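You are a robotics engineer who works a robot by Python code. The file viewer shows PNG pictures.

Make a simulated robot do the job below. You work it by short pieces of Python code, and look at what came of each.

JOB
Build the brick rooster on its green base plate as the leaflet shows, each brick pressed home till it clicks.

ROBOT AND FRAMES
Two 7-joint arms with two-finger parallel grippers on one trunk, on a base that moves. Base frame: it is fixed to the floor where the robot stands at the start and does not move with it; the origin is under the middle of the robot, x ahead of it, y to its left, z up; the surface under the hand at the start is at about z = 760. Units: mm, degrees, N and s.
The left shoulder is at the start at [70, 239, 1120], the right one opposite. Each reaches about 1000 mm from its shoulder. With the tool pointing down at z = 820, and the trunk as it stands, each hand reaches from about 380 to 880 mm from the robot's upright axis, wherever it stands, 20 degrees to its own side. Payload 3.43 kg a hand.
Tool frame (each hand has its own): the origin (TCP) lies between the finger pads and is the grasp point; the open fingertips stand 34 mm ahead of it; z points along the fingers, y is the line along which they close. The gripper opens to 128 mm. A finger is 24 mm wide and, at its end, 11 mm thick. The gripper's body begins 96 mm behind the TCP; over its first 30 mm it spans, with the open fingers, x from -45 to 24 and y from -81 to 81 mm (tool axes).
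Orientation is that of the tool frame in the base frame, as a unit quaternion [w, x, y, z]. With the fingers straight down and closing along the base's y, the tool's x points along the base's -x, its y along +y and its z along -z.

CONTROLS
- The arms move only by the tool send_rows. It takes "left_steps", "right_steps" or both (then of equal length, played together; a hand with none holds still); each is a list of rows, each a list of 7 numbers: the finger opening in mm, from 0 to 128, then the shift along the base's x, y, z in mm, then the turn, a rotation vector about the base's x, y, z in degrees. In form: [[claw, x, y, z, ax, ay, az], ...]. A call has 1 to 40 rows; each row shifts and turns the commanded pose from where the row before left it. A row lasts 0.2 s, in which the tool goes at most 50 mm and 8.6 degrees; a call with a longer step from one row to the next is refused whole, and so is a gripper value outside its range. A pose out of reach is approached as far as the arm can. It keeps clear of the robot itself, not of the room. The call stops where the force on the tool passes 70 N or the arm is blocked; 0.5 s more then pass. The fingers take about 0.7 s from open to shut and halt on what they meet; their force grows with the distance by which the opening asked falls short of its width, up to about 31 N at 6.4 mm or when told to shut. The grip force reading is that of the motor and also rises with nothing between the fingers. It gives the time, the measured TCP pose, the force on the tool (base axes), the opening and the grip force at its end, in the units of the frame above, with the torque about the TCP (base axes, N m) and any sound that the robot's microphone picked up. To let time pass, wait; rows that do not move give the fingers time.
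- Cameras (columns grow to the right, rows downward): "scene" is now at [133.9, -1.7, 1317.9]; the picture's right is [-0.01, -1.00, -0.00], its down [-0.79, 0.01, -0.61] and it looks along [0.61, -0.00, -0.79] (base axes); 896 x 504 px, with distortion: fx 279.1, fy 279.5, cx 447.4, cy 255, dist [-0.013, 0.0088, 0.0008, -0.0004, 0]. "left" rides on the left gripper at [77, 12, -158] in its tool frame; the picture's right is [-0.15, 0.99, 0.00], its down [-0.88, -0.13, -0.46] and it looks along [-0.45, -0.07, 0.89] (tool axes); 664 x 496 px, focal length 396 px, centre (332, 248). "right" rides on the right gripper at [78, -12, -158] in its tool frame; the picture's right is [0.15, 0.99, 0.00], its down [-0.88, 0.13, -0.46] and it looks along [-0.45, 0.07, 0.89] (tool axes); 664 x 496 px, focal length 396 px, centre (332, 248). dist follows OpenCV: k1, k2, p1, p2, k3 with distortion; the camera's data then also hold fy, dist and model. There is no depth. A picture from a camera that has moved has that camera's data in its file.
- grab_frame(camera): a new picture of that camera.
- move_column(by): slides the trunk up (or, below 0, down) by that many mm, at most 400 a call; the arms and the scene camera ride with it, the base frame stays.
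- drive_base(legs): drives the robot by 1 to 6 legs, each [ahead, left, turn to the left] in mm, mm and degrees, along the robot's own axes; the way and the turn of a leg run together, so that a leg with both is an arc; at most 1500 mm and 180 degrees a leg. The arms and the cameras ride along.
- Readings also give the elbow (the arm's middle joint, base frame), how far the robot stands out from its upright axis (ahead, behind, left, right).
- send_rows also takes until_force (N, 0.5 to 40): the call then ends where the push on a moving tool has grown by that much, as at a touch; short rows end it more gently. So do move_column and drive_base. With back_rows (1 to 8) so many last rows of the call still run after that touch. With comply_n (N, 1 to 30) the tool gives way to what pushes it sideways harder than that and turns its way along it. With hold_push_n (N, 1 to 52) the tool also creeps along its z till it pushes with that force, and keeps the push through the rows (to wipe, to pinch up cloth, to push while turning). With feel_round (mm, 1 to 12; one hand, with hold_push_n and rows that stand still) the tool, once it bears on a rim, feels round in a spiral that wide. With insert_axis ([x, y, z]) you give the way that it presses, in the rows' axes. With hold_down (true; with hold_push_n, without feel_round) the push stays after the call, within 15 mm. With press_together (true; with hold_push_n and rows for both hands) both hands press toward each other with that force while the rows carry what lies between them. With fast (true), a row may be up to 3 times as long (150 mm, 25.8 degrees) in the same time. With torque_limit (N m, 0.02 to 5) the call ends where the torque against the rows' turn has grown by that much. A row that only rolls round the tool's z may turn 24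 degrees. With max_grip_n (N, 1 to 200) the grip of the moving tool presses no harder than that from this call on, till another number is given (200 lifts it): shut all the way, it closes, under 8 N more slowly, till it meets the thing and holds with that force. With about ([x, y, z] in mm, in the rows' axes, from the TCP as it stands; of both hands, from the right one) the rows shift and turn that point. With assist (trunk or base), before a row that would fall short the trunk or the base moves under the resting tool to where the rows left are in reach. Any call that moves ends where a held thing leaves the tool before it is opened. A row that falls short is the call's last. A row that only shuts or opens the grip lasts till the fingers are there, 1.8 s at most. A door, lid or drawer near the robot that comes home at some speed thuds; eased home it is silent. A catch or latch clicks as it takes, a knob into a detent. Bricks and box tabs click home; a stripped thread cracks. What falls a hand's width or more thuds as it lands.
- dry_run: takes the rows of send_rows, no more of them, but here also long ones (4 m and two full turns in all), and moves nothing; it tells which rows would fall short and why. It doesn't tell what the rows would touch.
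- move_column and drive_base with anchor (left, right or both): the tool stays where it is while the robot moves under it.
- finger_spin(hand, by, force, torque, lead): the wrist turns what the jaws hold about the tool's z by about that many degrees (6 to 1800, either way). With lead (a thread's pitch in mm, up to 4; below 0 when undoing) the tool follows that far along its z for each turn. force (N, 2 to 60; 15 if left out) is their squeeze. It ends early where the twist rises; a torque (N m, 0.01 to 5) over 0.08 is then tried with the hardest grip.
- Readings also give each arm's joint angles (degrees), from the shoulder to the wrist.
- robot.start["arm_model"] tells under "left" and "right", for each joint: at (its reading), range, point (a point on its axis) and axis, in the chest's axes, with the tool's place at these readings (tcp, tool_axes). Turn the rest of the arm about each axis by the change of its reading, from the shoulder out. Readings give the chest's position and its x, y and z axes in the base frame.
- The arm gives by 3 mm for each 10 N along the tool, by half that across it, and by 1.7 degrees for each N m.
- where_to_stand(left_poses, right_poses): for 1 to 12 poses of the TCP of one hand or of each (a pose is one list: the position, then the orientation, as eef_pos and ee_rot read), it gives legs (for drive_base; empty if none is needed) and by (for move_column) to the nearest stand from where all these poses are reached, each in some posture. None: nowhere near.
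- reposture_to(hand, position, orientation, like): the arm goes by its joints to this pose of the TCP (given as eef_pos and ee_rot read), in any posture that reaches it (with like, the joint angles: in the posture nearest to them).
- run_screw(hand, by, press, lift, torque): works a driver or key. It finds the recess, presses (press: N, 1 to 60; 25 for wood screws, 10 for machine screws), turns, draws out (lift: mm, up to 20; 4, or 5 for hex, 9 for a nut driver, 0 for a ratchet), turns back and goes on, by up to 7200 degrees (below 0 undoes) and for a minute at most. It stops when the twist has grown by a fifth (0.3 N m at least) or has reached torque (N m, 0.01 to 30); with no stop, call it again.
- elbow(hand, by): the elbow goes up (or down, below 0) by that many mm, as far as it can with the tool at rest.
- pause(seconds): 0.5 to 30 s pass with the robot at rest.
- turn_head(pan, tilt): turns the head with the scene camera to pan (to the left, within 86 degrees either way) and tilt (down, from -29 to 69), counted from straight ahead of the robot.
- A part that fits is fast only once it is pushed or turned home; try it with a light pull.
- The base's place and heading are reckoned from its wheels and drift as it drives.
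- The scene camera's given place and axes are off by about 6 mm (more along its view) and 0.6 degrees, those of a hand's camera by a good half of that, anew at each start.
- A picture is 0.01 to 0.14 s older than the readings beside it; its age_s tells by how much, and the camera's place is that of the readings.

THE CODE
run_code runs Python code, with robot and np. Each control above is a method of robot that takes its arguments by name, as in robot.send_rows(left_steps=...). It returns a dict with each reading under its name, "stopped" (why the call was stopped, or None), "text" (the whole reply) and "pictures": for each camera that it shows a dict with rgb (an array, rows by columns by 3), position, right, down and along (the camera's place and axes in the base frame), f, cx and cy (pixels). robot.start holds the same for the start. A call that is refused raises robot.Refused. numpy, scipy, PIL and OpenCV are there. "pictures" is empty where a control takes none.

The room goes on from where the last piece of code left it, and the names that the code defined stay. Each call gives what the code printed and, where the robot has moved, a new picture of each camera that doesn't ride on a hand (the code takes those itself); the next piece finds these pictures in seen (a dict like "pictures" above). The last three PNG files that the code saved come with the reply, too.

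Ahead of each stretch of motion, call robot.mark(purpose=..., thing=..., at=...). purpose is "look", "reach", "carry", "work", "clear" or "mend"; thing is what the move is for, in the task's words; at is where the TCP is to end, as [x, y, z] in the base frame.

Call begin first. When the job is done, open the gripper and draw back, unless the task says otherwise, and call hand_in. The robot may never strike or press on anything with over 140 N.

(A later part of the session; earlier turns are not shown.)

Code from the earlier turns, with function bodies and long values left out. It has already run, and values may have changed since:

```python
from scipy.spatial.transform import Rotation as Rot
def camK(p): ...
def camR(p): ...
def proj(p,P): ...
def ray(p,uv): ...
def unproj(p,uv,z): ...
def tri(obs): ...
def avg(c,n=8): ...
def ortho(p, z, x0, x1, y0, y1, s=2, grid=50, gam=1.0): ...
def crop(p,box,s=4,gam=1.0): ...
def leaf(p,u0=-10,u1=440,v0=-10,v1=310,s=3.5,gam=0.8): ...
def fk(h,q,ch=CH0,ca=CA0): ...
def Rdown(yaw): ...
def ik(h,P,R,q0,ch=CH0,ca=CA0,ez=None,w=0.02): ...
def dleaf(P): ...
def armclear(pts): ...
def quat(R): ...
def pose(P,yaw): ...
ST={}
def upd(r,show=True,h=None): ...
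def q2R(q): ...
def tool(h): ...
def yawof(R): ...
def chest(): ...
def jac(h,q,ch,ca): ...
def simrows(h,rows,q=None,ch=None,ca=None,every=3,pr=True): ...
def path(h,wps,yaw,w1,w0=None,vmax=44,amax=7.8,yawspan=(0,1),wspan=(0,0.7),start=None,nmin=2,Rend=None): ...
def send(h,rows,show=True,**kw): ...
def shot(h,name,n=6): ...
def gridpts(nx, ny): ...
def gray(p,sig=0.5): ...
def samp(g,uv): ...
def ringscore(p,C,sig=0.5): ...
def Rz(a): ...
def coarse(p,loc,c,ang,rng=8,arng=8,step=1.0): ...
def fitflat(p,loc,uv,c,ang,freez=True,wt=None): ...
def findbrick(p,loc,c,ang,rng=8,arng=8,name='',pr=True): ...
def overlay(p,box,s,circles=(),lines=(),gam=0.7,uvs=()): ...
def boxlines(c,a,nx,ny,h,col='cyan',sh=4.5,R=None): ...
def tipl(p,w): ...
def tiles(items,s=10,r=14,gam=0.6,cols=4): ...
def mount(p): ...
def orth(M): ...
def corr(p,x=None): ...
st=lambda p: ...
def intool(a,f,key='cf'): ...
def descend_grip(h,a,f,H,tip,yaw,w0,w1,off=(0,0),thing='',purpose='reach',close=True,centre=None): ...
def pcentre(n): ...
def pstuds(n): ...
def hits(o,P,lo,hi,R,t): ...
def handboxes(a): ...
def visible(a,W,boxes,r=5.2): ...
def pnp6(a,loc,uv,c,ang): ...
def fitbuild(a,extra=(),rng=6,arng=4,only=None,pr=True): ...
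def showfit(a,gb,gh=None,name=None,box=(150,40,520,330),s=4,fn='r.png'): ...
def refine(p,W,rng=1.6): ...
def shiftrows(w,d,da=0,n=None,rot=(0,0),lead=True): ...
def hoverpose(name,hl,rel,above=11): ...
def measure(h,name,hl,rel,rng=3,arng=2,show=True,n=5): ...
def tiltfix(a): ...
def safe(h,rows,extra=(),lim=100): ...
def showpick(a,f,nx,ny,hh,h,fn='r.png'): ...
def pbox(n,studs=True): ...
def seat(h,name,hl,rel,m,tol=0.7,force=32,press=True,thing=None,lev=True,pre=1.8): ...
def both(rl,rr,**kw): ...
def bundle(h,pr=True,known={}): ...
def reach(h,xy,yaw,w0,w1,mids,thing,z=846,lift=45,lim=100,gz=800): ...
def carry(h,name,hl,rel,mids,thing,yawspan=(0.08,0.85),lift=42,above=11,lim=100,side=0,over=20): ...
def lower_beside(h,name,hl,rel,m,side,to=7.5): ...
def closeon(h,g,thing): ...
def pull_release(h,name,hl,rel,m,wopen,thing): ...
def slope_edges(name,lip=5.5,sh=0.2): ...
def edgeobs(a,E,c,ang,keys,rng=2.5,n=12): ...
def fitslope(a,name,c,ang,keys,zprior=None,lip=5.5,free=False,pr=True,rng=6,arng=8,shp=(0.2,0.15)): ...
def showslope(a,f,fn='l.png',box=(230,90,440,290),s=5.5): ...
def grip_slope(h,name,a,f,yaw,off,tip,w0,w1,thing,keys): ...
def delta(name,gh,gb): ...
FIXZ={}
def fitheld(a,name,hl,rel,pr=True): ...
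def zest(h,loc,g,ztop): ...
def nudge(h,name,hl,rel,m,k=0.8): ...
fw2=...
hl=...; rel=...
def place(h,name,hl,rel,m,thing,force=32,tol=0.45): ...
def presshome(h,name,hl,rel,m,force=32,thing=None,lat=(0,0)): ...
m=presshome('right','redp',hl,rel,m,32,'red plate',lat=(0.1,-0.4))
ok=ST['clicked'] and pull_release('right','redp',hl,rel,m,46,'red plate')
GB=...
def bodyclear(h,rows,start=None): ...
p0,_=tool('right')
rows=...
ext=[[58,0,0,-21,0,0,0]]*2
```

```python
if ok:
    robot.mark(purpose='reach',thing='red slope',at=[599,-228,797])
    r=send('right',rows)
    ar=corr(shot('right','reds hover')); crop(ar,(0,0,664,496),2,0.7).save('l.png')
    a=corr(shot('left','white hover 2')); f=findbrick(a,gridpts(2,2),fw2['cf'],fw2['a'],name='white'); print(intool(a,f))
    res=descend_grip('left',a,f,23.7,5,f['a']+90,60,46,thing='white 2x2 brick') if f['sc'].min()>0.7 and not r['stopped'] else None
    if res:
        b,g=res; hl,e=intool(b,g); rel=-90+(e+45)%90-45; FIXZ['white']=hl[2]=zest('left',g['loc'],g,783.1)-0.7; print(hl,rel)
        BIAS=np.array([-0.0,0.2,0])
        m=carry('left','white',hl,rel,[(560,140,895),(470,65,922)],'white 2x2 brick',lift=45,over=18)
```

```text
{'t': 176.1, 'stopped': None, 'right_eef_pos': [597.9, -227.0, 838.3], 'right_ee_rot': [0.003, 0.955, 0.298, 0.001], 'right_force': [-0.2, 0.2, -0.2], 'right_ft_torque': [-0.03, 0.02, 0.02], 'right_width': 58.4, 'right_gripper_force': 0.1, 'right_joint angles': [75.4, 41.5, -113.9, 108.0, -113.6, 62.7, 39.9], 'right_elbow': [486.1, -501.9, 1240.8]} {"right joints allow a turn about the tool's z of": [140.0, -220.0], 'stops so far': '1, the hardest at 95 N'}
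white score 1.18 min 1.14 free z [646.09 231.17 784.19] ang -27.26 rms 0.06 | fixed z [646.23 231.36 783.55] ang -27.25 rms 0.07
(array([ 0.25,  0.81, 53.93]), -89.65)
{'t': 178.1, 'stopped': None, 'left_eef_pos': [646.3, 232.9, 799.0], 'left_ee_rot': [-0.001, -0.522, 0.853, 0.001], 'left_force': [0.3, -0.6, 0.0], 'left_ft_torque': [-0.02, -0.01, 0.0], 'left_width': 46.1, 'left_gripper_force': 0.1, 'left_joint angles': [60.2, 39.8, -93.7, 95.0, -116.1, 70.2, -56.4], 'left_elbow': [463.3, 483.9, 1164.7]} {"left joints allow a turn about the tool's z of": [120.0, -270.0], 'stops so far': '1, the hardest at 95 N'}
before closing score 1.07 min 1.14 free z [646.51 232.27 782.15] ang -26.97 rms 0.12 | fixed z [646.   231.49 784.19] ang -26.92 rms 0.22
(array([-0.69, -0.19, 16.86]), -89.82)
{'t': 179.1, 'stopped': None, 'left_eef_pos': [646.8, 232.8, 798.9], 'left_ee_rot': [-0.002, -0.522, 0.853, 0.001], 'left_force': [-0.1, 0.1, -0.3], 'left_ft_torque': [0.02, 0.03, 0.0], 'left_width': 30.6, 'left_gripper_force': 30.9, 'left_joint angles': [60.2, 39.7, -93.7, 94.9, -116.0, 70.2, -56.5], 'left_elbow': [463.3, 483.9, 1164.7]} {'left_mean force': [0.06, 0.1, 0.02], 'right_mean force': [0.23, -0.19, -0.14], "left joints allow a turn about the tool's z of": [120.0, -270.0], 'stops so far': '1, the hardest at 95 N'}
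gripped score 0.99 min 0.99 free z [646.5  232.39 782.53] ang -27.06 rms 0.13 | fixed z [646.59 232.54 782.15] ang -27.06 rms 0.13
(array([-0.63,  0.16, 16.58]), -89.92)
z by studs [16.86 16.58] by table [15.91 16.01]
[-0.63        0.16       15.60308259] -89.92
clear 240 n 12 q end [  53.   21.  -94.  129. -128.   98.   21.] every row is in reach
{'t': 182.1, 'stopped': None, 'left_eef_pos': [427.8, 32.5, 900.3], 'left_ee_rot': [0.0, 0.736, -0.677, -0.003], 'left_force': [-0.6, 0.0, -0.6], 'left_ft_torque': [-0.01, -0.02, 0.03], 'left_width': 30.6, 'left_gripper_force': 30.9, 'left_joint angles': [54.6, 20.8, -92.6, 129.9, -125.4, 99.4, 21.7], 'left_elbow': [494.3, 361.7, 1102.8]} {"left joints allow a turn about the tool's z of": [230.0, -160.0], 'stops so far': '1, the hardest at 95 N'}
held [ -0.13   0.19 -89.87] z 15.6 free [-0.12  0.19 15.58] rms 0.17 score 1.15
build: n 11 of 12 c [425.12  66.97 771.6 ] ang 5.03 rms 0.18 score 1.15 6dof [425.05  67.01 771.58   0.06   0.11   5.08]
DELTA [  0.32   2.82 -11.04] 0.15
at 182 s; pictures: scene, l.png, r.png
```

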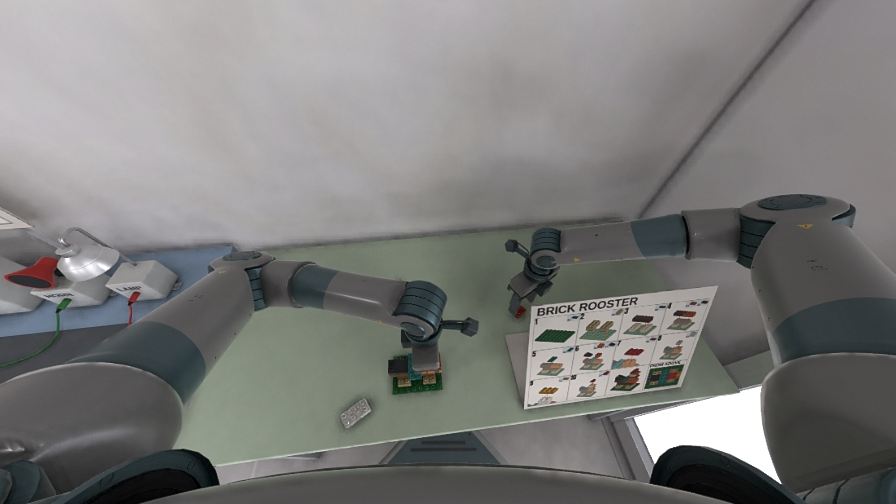

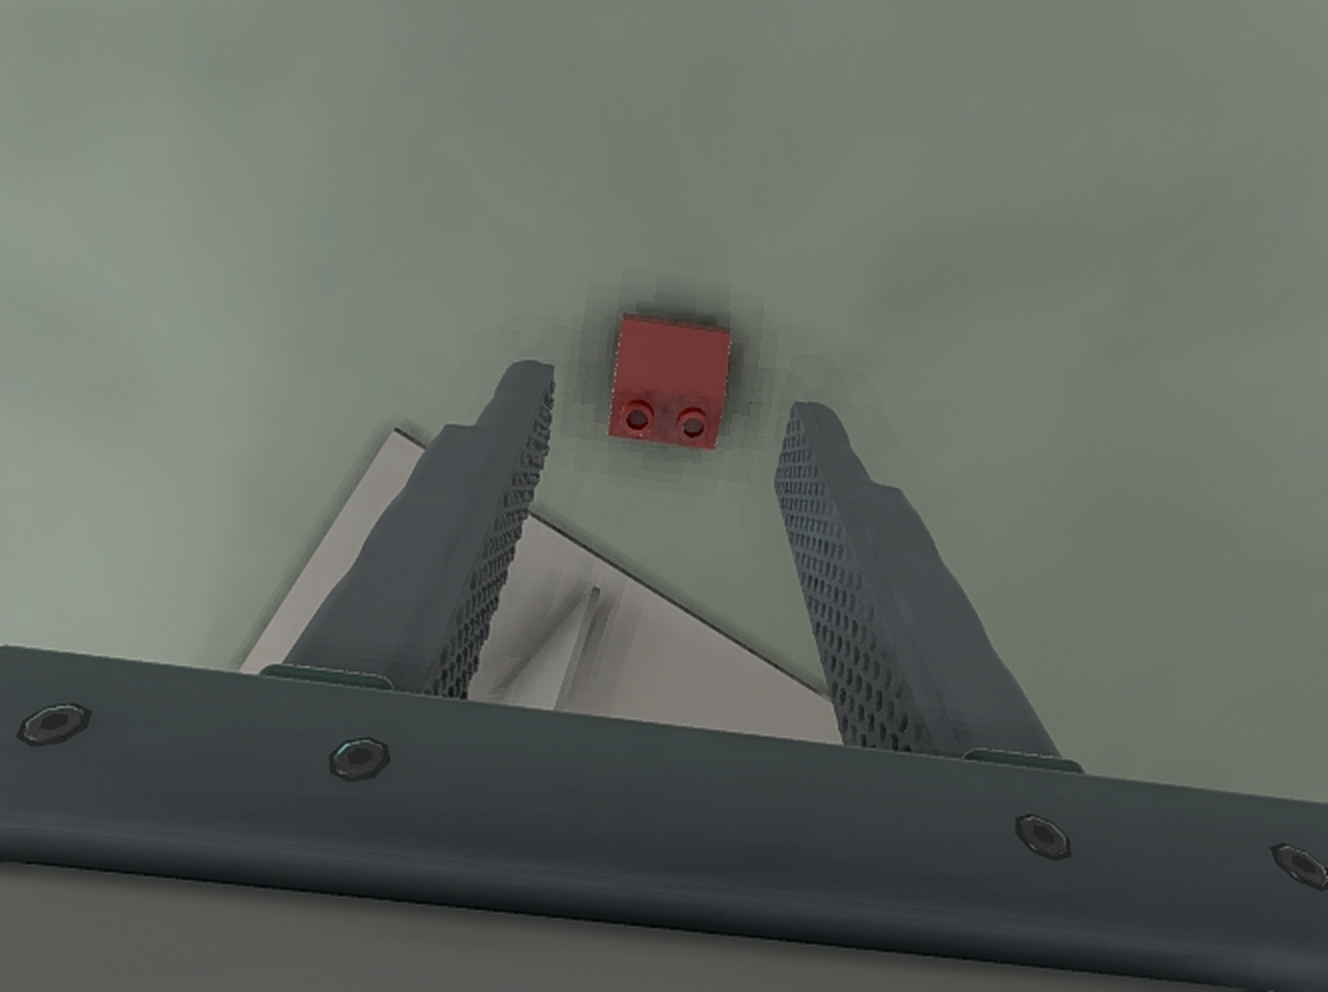

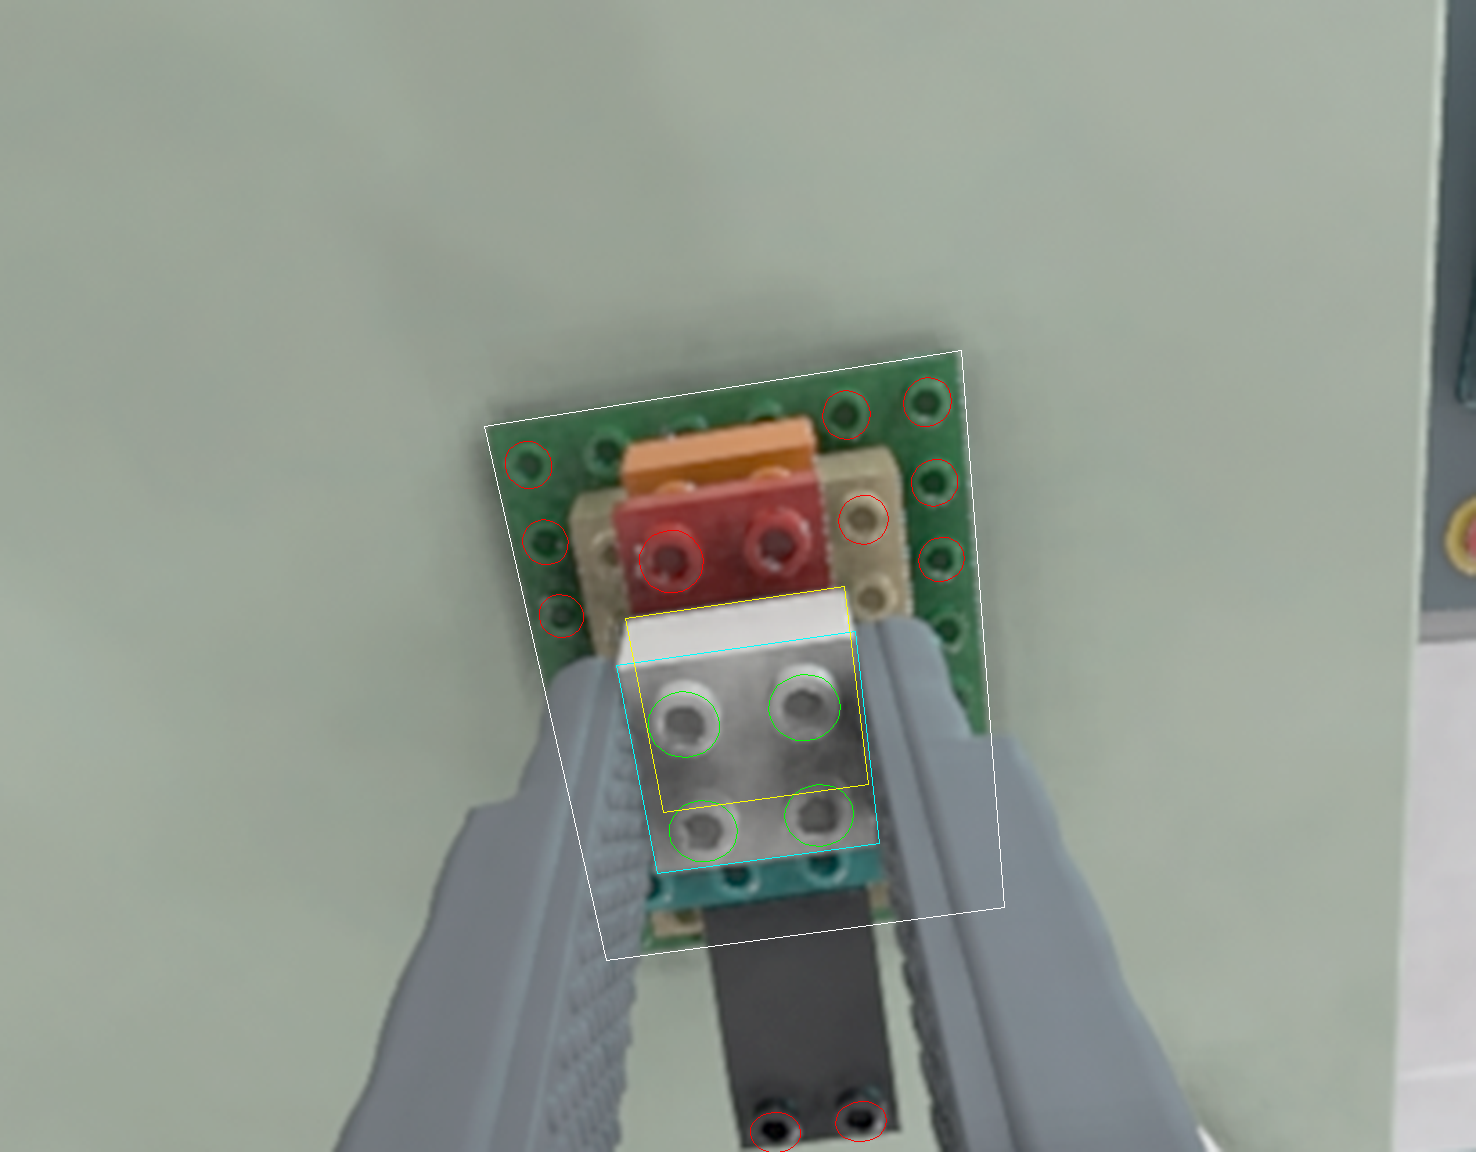

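```python
m=place('left','white',hl,rel,m,'white 2x2 brick')
```

```text
lowered [427.6, 35.2, 895.6] [0.3, 0.0, 0.2] None
held [ -0.11   0.24 -90.2 ] z 15.6 free [-0.22  0.27 15.89] rms 0.36 score 1.16
build: n 12 of 12 c [424.77  67.29 771.  ] ang 5.10 rms 0.21 score 1.24 6dof [424.69  67.41 771.02   0.21   0.1    5.14]
DELTA [ 0.25  0.51 -5.83] 0.49
nudged [428.2, 36.5, 895.3] [-0.2, 0.3, -0.2] None
held [ -0.15   0.19 -89.93] z 15.6 free [-0.38  0.17 16.13] rms 0.17 score 1.19
build: n 12 of 14 c [424.49  67.43 772.33] ang 4.98 rms 0.15 score 1.16 6dof [424.37  67.44 772.3   -0.03   0.27   5.12]
DELTA [-0.54 -0.94 -4.09] 0.13
nudged [427.6, 36.0, 892.2] [0.2, -1.4, 0.2] None
held [ -0.09   0.22 -90.06] z 15.6 free [-0.2   0.22 15.85] rms 0.25 score 1.16
build: n 11 of 12 c [425.01  67.26 770.97] ang 5.05 rms 0.18 score 1.22 6dof [424.9   67.32 770.94   0.09   0.16   5.12]
DELTA [-0.24  0.39 -3.84] 0.35
at 186 s; pictures: scene, r.png
```

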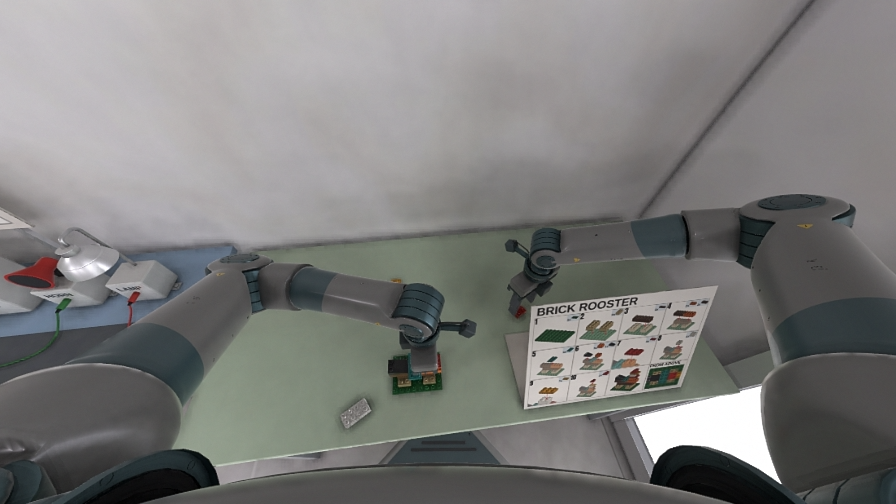

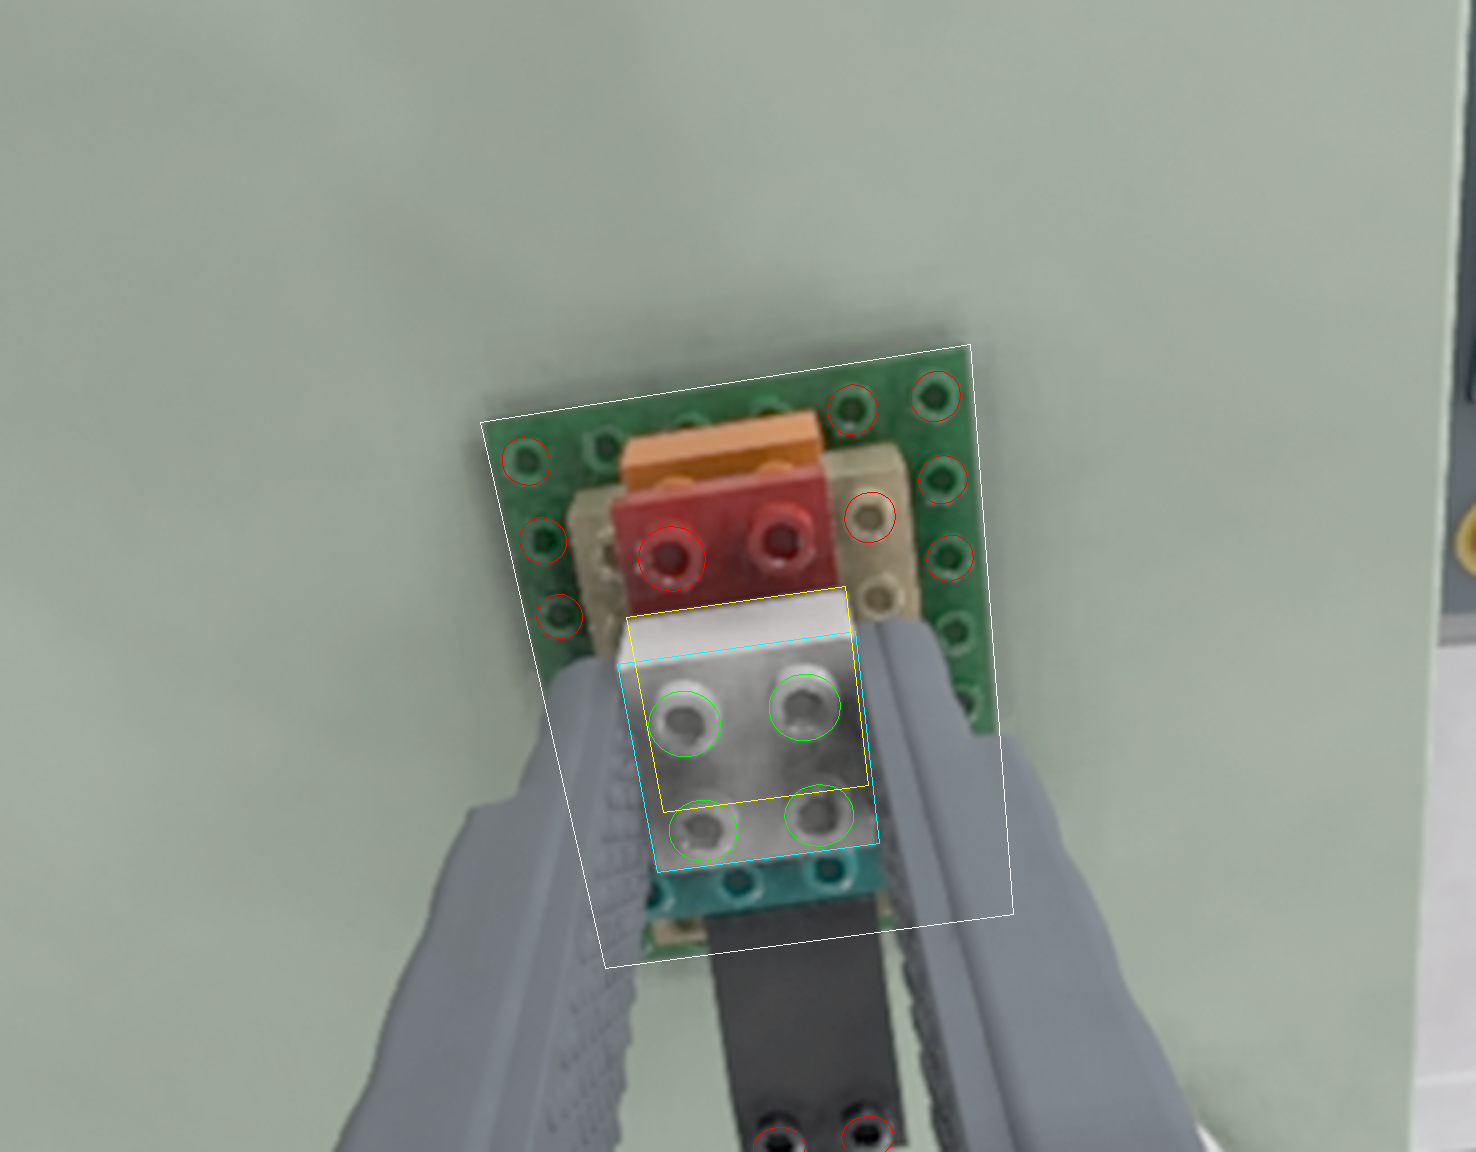

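```python
m=presshome('left','white',hl,rel,m,32,'white 2x2 brick',lat=(-0.1,0.35))
```

```text
PRESSED [427.9, 35.4, 888.4] [-2.1, 2.8, 31.3] [0.11, 0.12, 0.02] HEARD click None
held [ -0.17   0.15 -89.97] z 15.6 free [-0.01  0.17 15.26] rms 0.20 score 1.18
build: n 14 of 14 c [424.58  67.08 770.6 ] ang 4.95 rms 0.19 score 1.35 6dof [424.51  67.19 770.67   0.19   0.08   4.99]
DELTA [-0.27  0.35  0.44] 0.12
at 188 s; pictures: scene, r.png
```

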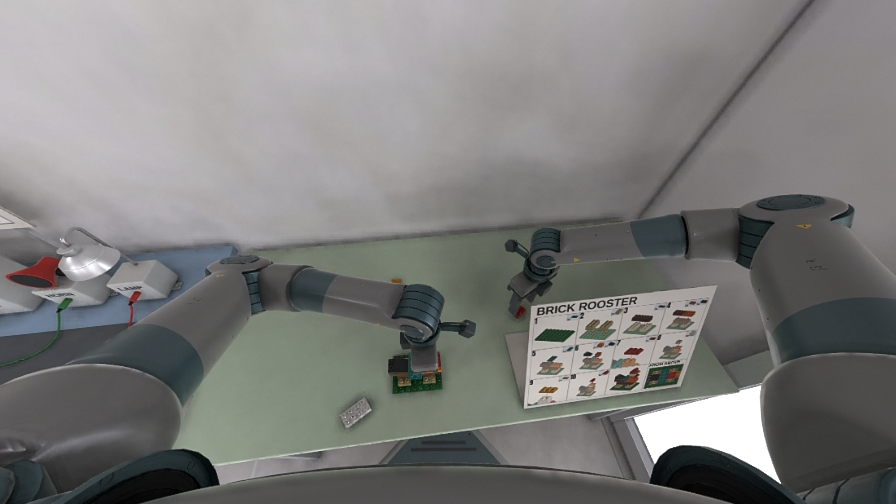

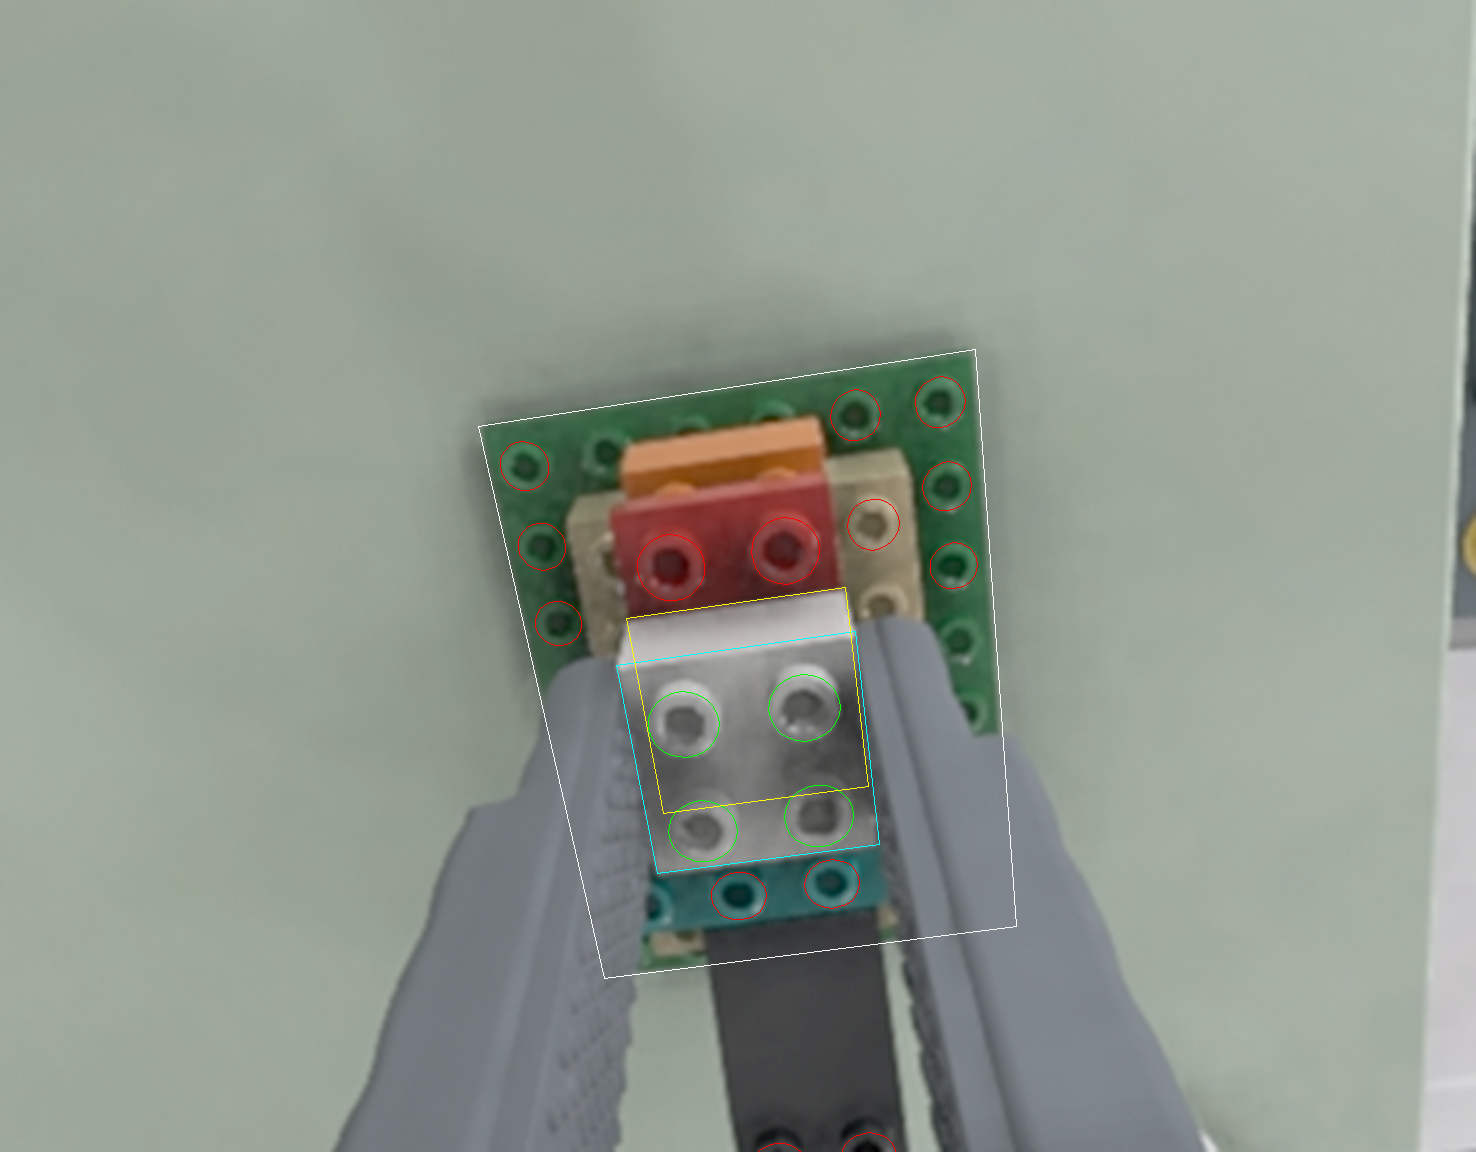

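```python
if ST['clicked'] and pull_release('left','white',hl,rel,m,46,'white 2x2 brick'):
    a=reach('left',(683.4,151.7),181.9,46,60,[(540,85,920),(665,142,862)],'yellow plate',lift=36,z=826,gz=795)
    if a:
        f=findbrick(a,gridpts(3,2),(690.4,151.9,770.4),1.9,name='yellow'); print(intool(a,f)); showpick(a,f,3,2,6.4,'left','l.png')
        if f['sc'].min()>0.7:
            res=descend_grip('left',a,f,10.9,1.1,f['a']+180,60,46,off=(-7,0),thing='yellow plate',close=False)
            if res:
                b,g=res; gap=intool(b,g)[0][2]+10.9-34; print('tips above table by vision',gap,'by z',b['tcp'][2]-34-759.5)
                if -0.8<gap<2.3:
                    b,g=closeon('left',g,'yellow plate'); hl,e=intool(b,g); rel=-90+e; FIXZ['yellow']=hl[2]=zest('left',g['loc'],g,770.4)-0.6; print(hl,rel); showpick(b,g,3,2,6.4,'left')
```

```text
pull force [-1.4, 0.0, -1.0] None None
held [ -0.16   0.15 -89.92] z 15.6 free [ 0.09  0.18 15.05] rms 0.24 score 1.14
build: n 12 of 14 c [424.06  67.85 771.8 ] ang 4.77 rms 0.21 score 1.31 6dof [423.88  67.97 771.82   0.19   0.23   4.91]
DELTA [-0.46  0.26  0.53] -0.08
rise 1.11 gap change -0.09
released [-0.2, -0.5, -0.2] 45.5 None None
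build: n 19 of 20 c [424.91  66.72 770.76] ang 4.92 rms 0.19 score 1.30 6dof [424.78  66.81 770.82   0.11   0.12   4.95]
clear 251 n 16 q end [  48.   28.  -72.   86. -126.   84.   56.] every row is in reach
{'t': 194.0, 'stopped': None, 'left_eef_pos': [681.6, 152.2, 826.0], 'left_ee_rot': [-0.003, 1.0, 0.017, 0.0], 'left_force': [0.2, -0.5, -0.5], 'left_ft_torque': [-0.01, -0.01, 0.01], 'left_width': 60.0, 'left_gripper_force': 0.1, 'left_joint angles': [52.5, 29.0, -75.2, 89.7, -122.6, 85.3, 59.8], 'left_elbow': [473.4, 421.2, 1112.1]} {"left joints allow a turn about the tool's z of": [240.0, -140.0], 'stops so far': '1, the hardest at 95 N'}
yellow score 1.40 min 1.36 free z [692.29 151.73 769.88] ang 2.10 rms 0.04 | fixed z [692.46 151.72 770.4 ] ang 2.10 rms 0.06
(array([10.04,  0.34, 55.96]), 0.19)
{'t': 195.8, 'stopped': None, 'left_eef_pos': [685.0, 153.0, 793.3], 'left_ee_rot': [-0.004, 1.0, 0.021, -0.002], 'left_force': [-0.3, 0.3, 0.6], 'left_ft_torque': [-0.02, 0.0, 0.02], 'left_width': 46.1, 'left_gripper_force': 0.0, 'left_joint angles': [50.8, 27.5, -75.8, 84.9, -124.0, 82.1, 58.0], 'left_elbow': [476.0, 408.4, 1099.0]} {"left joints allow a turn about the tool's z of": [240.0, -140.0], 'stops so far': '1, the hardest at 95 N'}
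before closing score 1.44 min 1.41 free z [692.06 151.81 769.87] ang 2.18 rms 0.05 | fixed z [692.07 151.81 769.88] ang 2.18 rms 0.05
(array([ 6.21,  0.71, 23.84]), -0.22)
tips above table by vision 0.740000000000002 by z 0.24646544420738792
closed 30.8 31.2 [-0.1, 0.1, 0.2] None
gripped score 1.34 min 1.38 free z [691.31 152.89 768.91] ang 2.52 rms 0.07 | fixed z [691.69 152.86 769.87] ang 2.51 rms 0.13
(array([ 6.08, -0.01, 23.76]), 0.17)
z by studs [23.84 23.76] by table [23.35 22.29]
[ 6.08       -0.01       22.66110277] -89.83
at 197 s; pictures: scene, l.png, r.png
```

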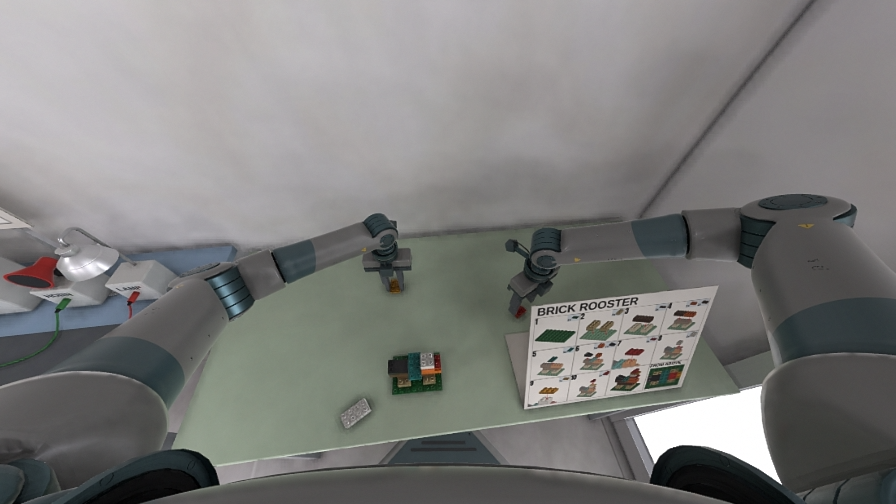

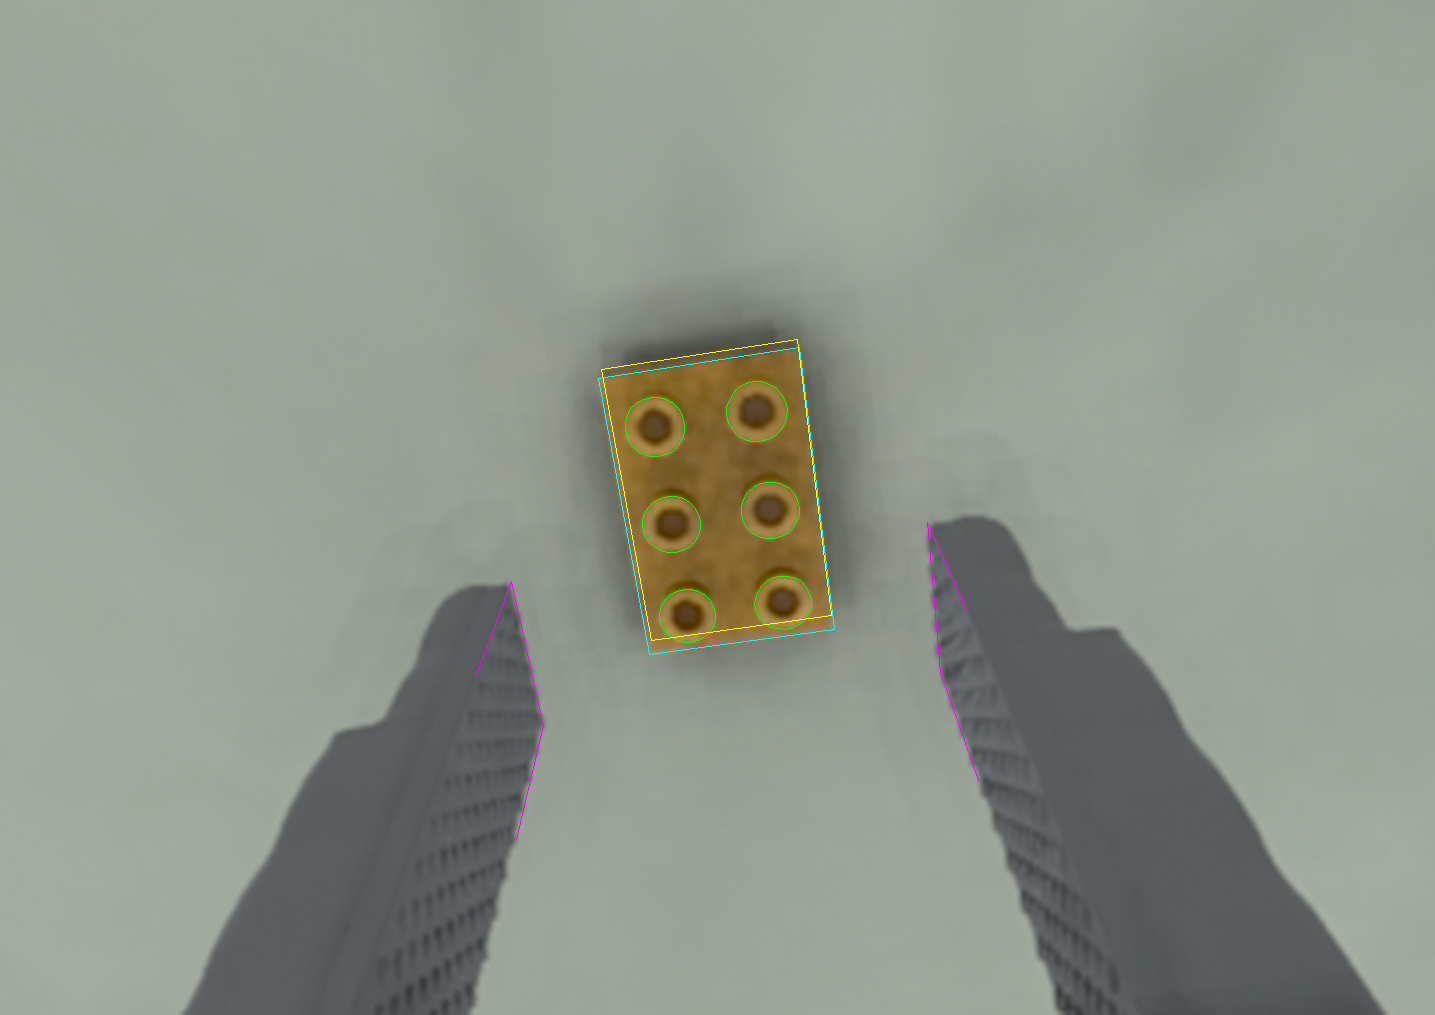

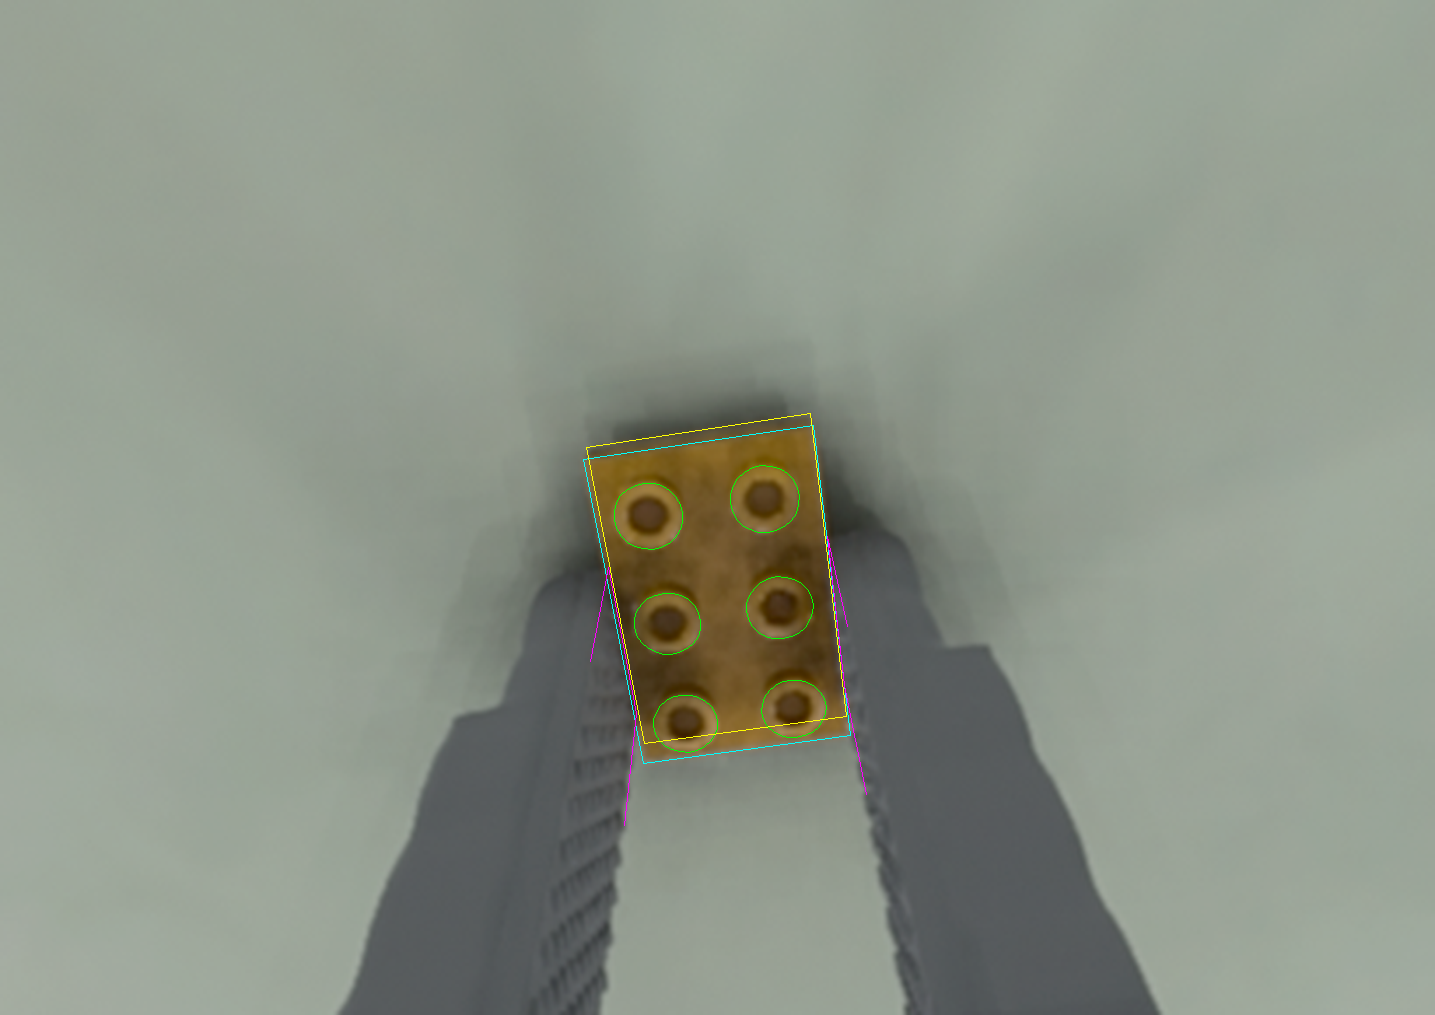

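```python
FIXZ['yellow']=hl[2]=23.1; BIAS=np.array([0.2,0.1,0])
m=carry('left','yellow',hl,rel,[(590,108,905),(485,58,940)],'yellow plate',lift=50,over=17)
```

```text
clear 247 n 17 q end [  56.   21.  -95.  130. -126.   97.   22.] every row is in reach
{'t': 200.8, 'stopped': None, 'left_eef_pos': [426.9, 32.1, 914.7], 'left_ee_rot': [0.002, 0.734, -0.679, -0.001], 'left_force': [-0.8, -0.1, -0.1], 'left_ft_torque': [0.02, 0.06, -0.01], 'left_width': 30.8, 'left_gripper_force': 31.0, 'left_joint angles': [57.6, 20.6, -93.7, 131.2, -122.9, 98.4, 23.5], 'left_elbow': [508.5, 358.2, 1120.8]} {"left joints allow a turn about the tool's z of": [230.0, -160.0], 'stops so far': '1, the hardest at 95 N'}
held [  6.47   0.12 -89.82] z 23.1 free [ 6.17  0.08 23.88] rms 0.17 score 1.34
build: n 11 of 11 c [423.73  67.21 771.05] ang 4.92 rms 0.14 score 1.15 6dof [423.63  67.24 771.29   0.33   0.25   5.05]
DELTA [ -0.55   2.17 -11.31] 0.31
at 201 s; pictures: scene, r.png
```

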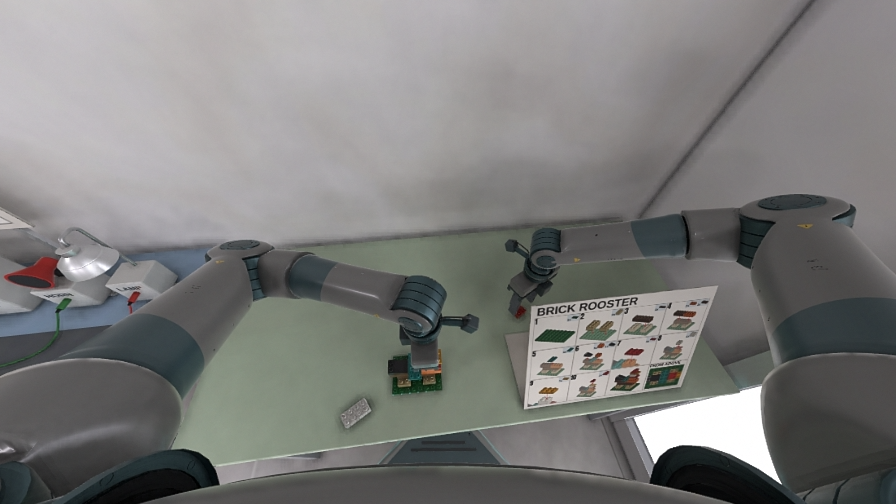

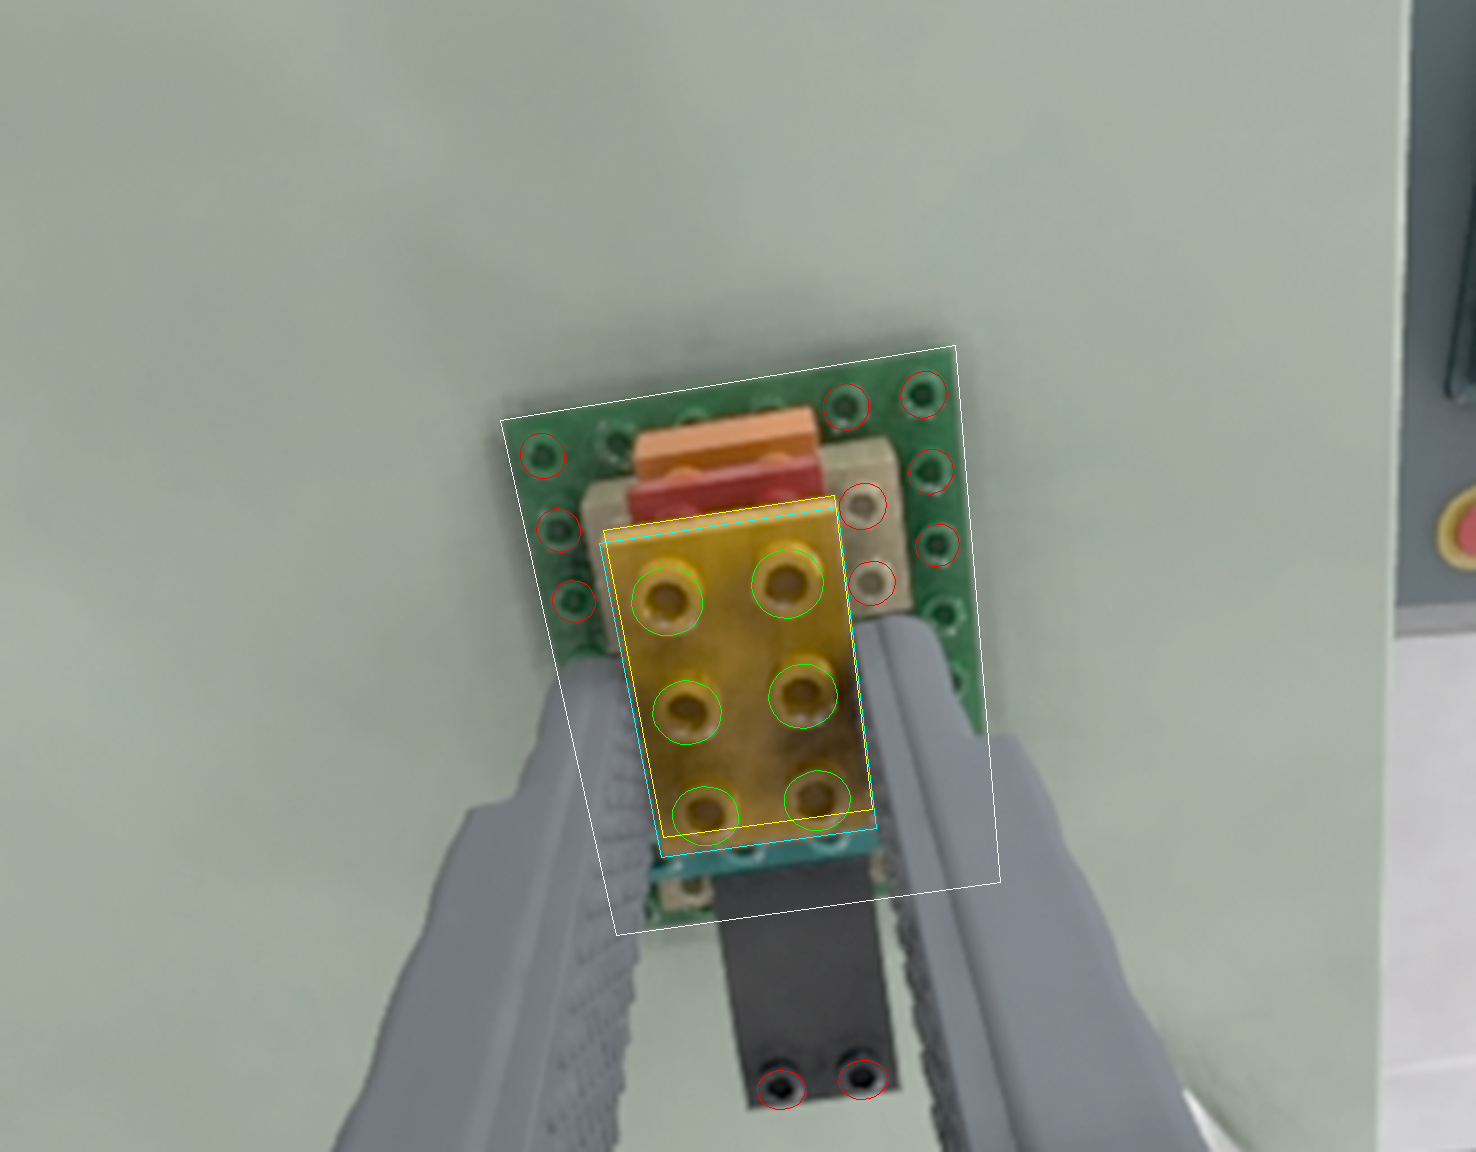

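```python
BIAS=np.array([0.3,0.05,0])
m=measure('left','yellow',hl,rel,show=False)
m=place('left','yellow',hl,rel,m,'yellow plate',tol=0.5)
```

```text
held [  6.47   0.12 -89.82] z 23.1 free [ 6.17  0.08 23.85] rms 0.17 score 1.34
build: n 11 of 11 c [423.74  67.21 771.05] ang 4.93 rms 0.14 score 1.15 6dof [423.63  67.23 771.28   0.31   0.26   5.05]
DELTA [ -0.45   2.12 -11.31] 0.31
lowered [427.3, 33.5, 908.5] [0.4, 0.1, 0.3] None
held [  6.48   0.16 -89.84] z 23.1 free [ 6.05  0.11 24.19] rms 0.22 score 1.30
build: n 11 of 11 c [423.85  66.93 770.51] ang 4.86 rms 0.14 score 1.13 6dof [423.74  66.96 770.7    0.29   0.23   4.98]
DELTA [-0.39  0.62 -5.63] -0.24
nudged [427.6, 34.1, 905.0] [0.0, 0.3, 0.4] None
held [  6.49   0.14 -89.71] z 23.1 free [ 6.14  0.1  23.97] rms 0.14 score 1.33
build: n 11 of 11 c [423.89  66.4  770.15] ang 5.08 rms 0.13 score 1.16 6dof [423.75  66.39 770.18   0.01   0.3    5.25]
DELTA [ 0.   -0.21 -3.12] -0.11
PRESSED [427.6, 33.6, 901.5] [-1.3, 2.5, 32.0] [0.17, 0.05, 0.05] HEARD click None
held [  6.54   0.2  -89.78] z 23.1 free [ 6.39  0.18 23.48] rms 0.19 score 1.31
build: n 11 of 11 c [424.07  66.1  769.92] ang 5.07 rms 0.14 score 1.15 6dof [424.    66.12 770.08   0.22   0.17   5.16]
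DELTA [0.05 0.23 0.36] 0.02
at 204 s; pictures: scene, r.png
```

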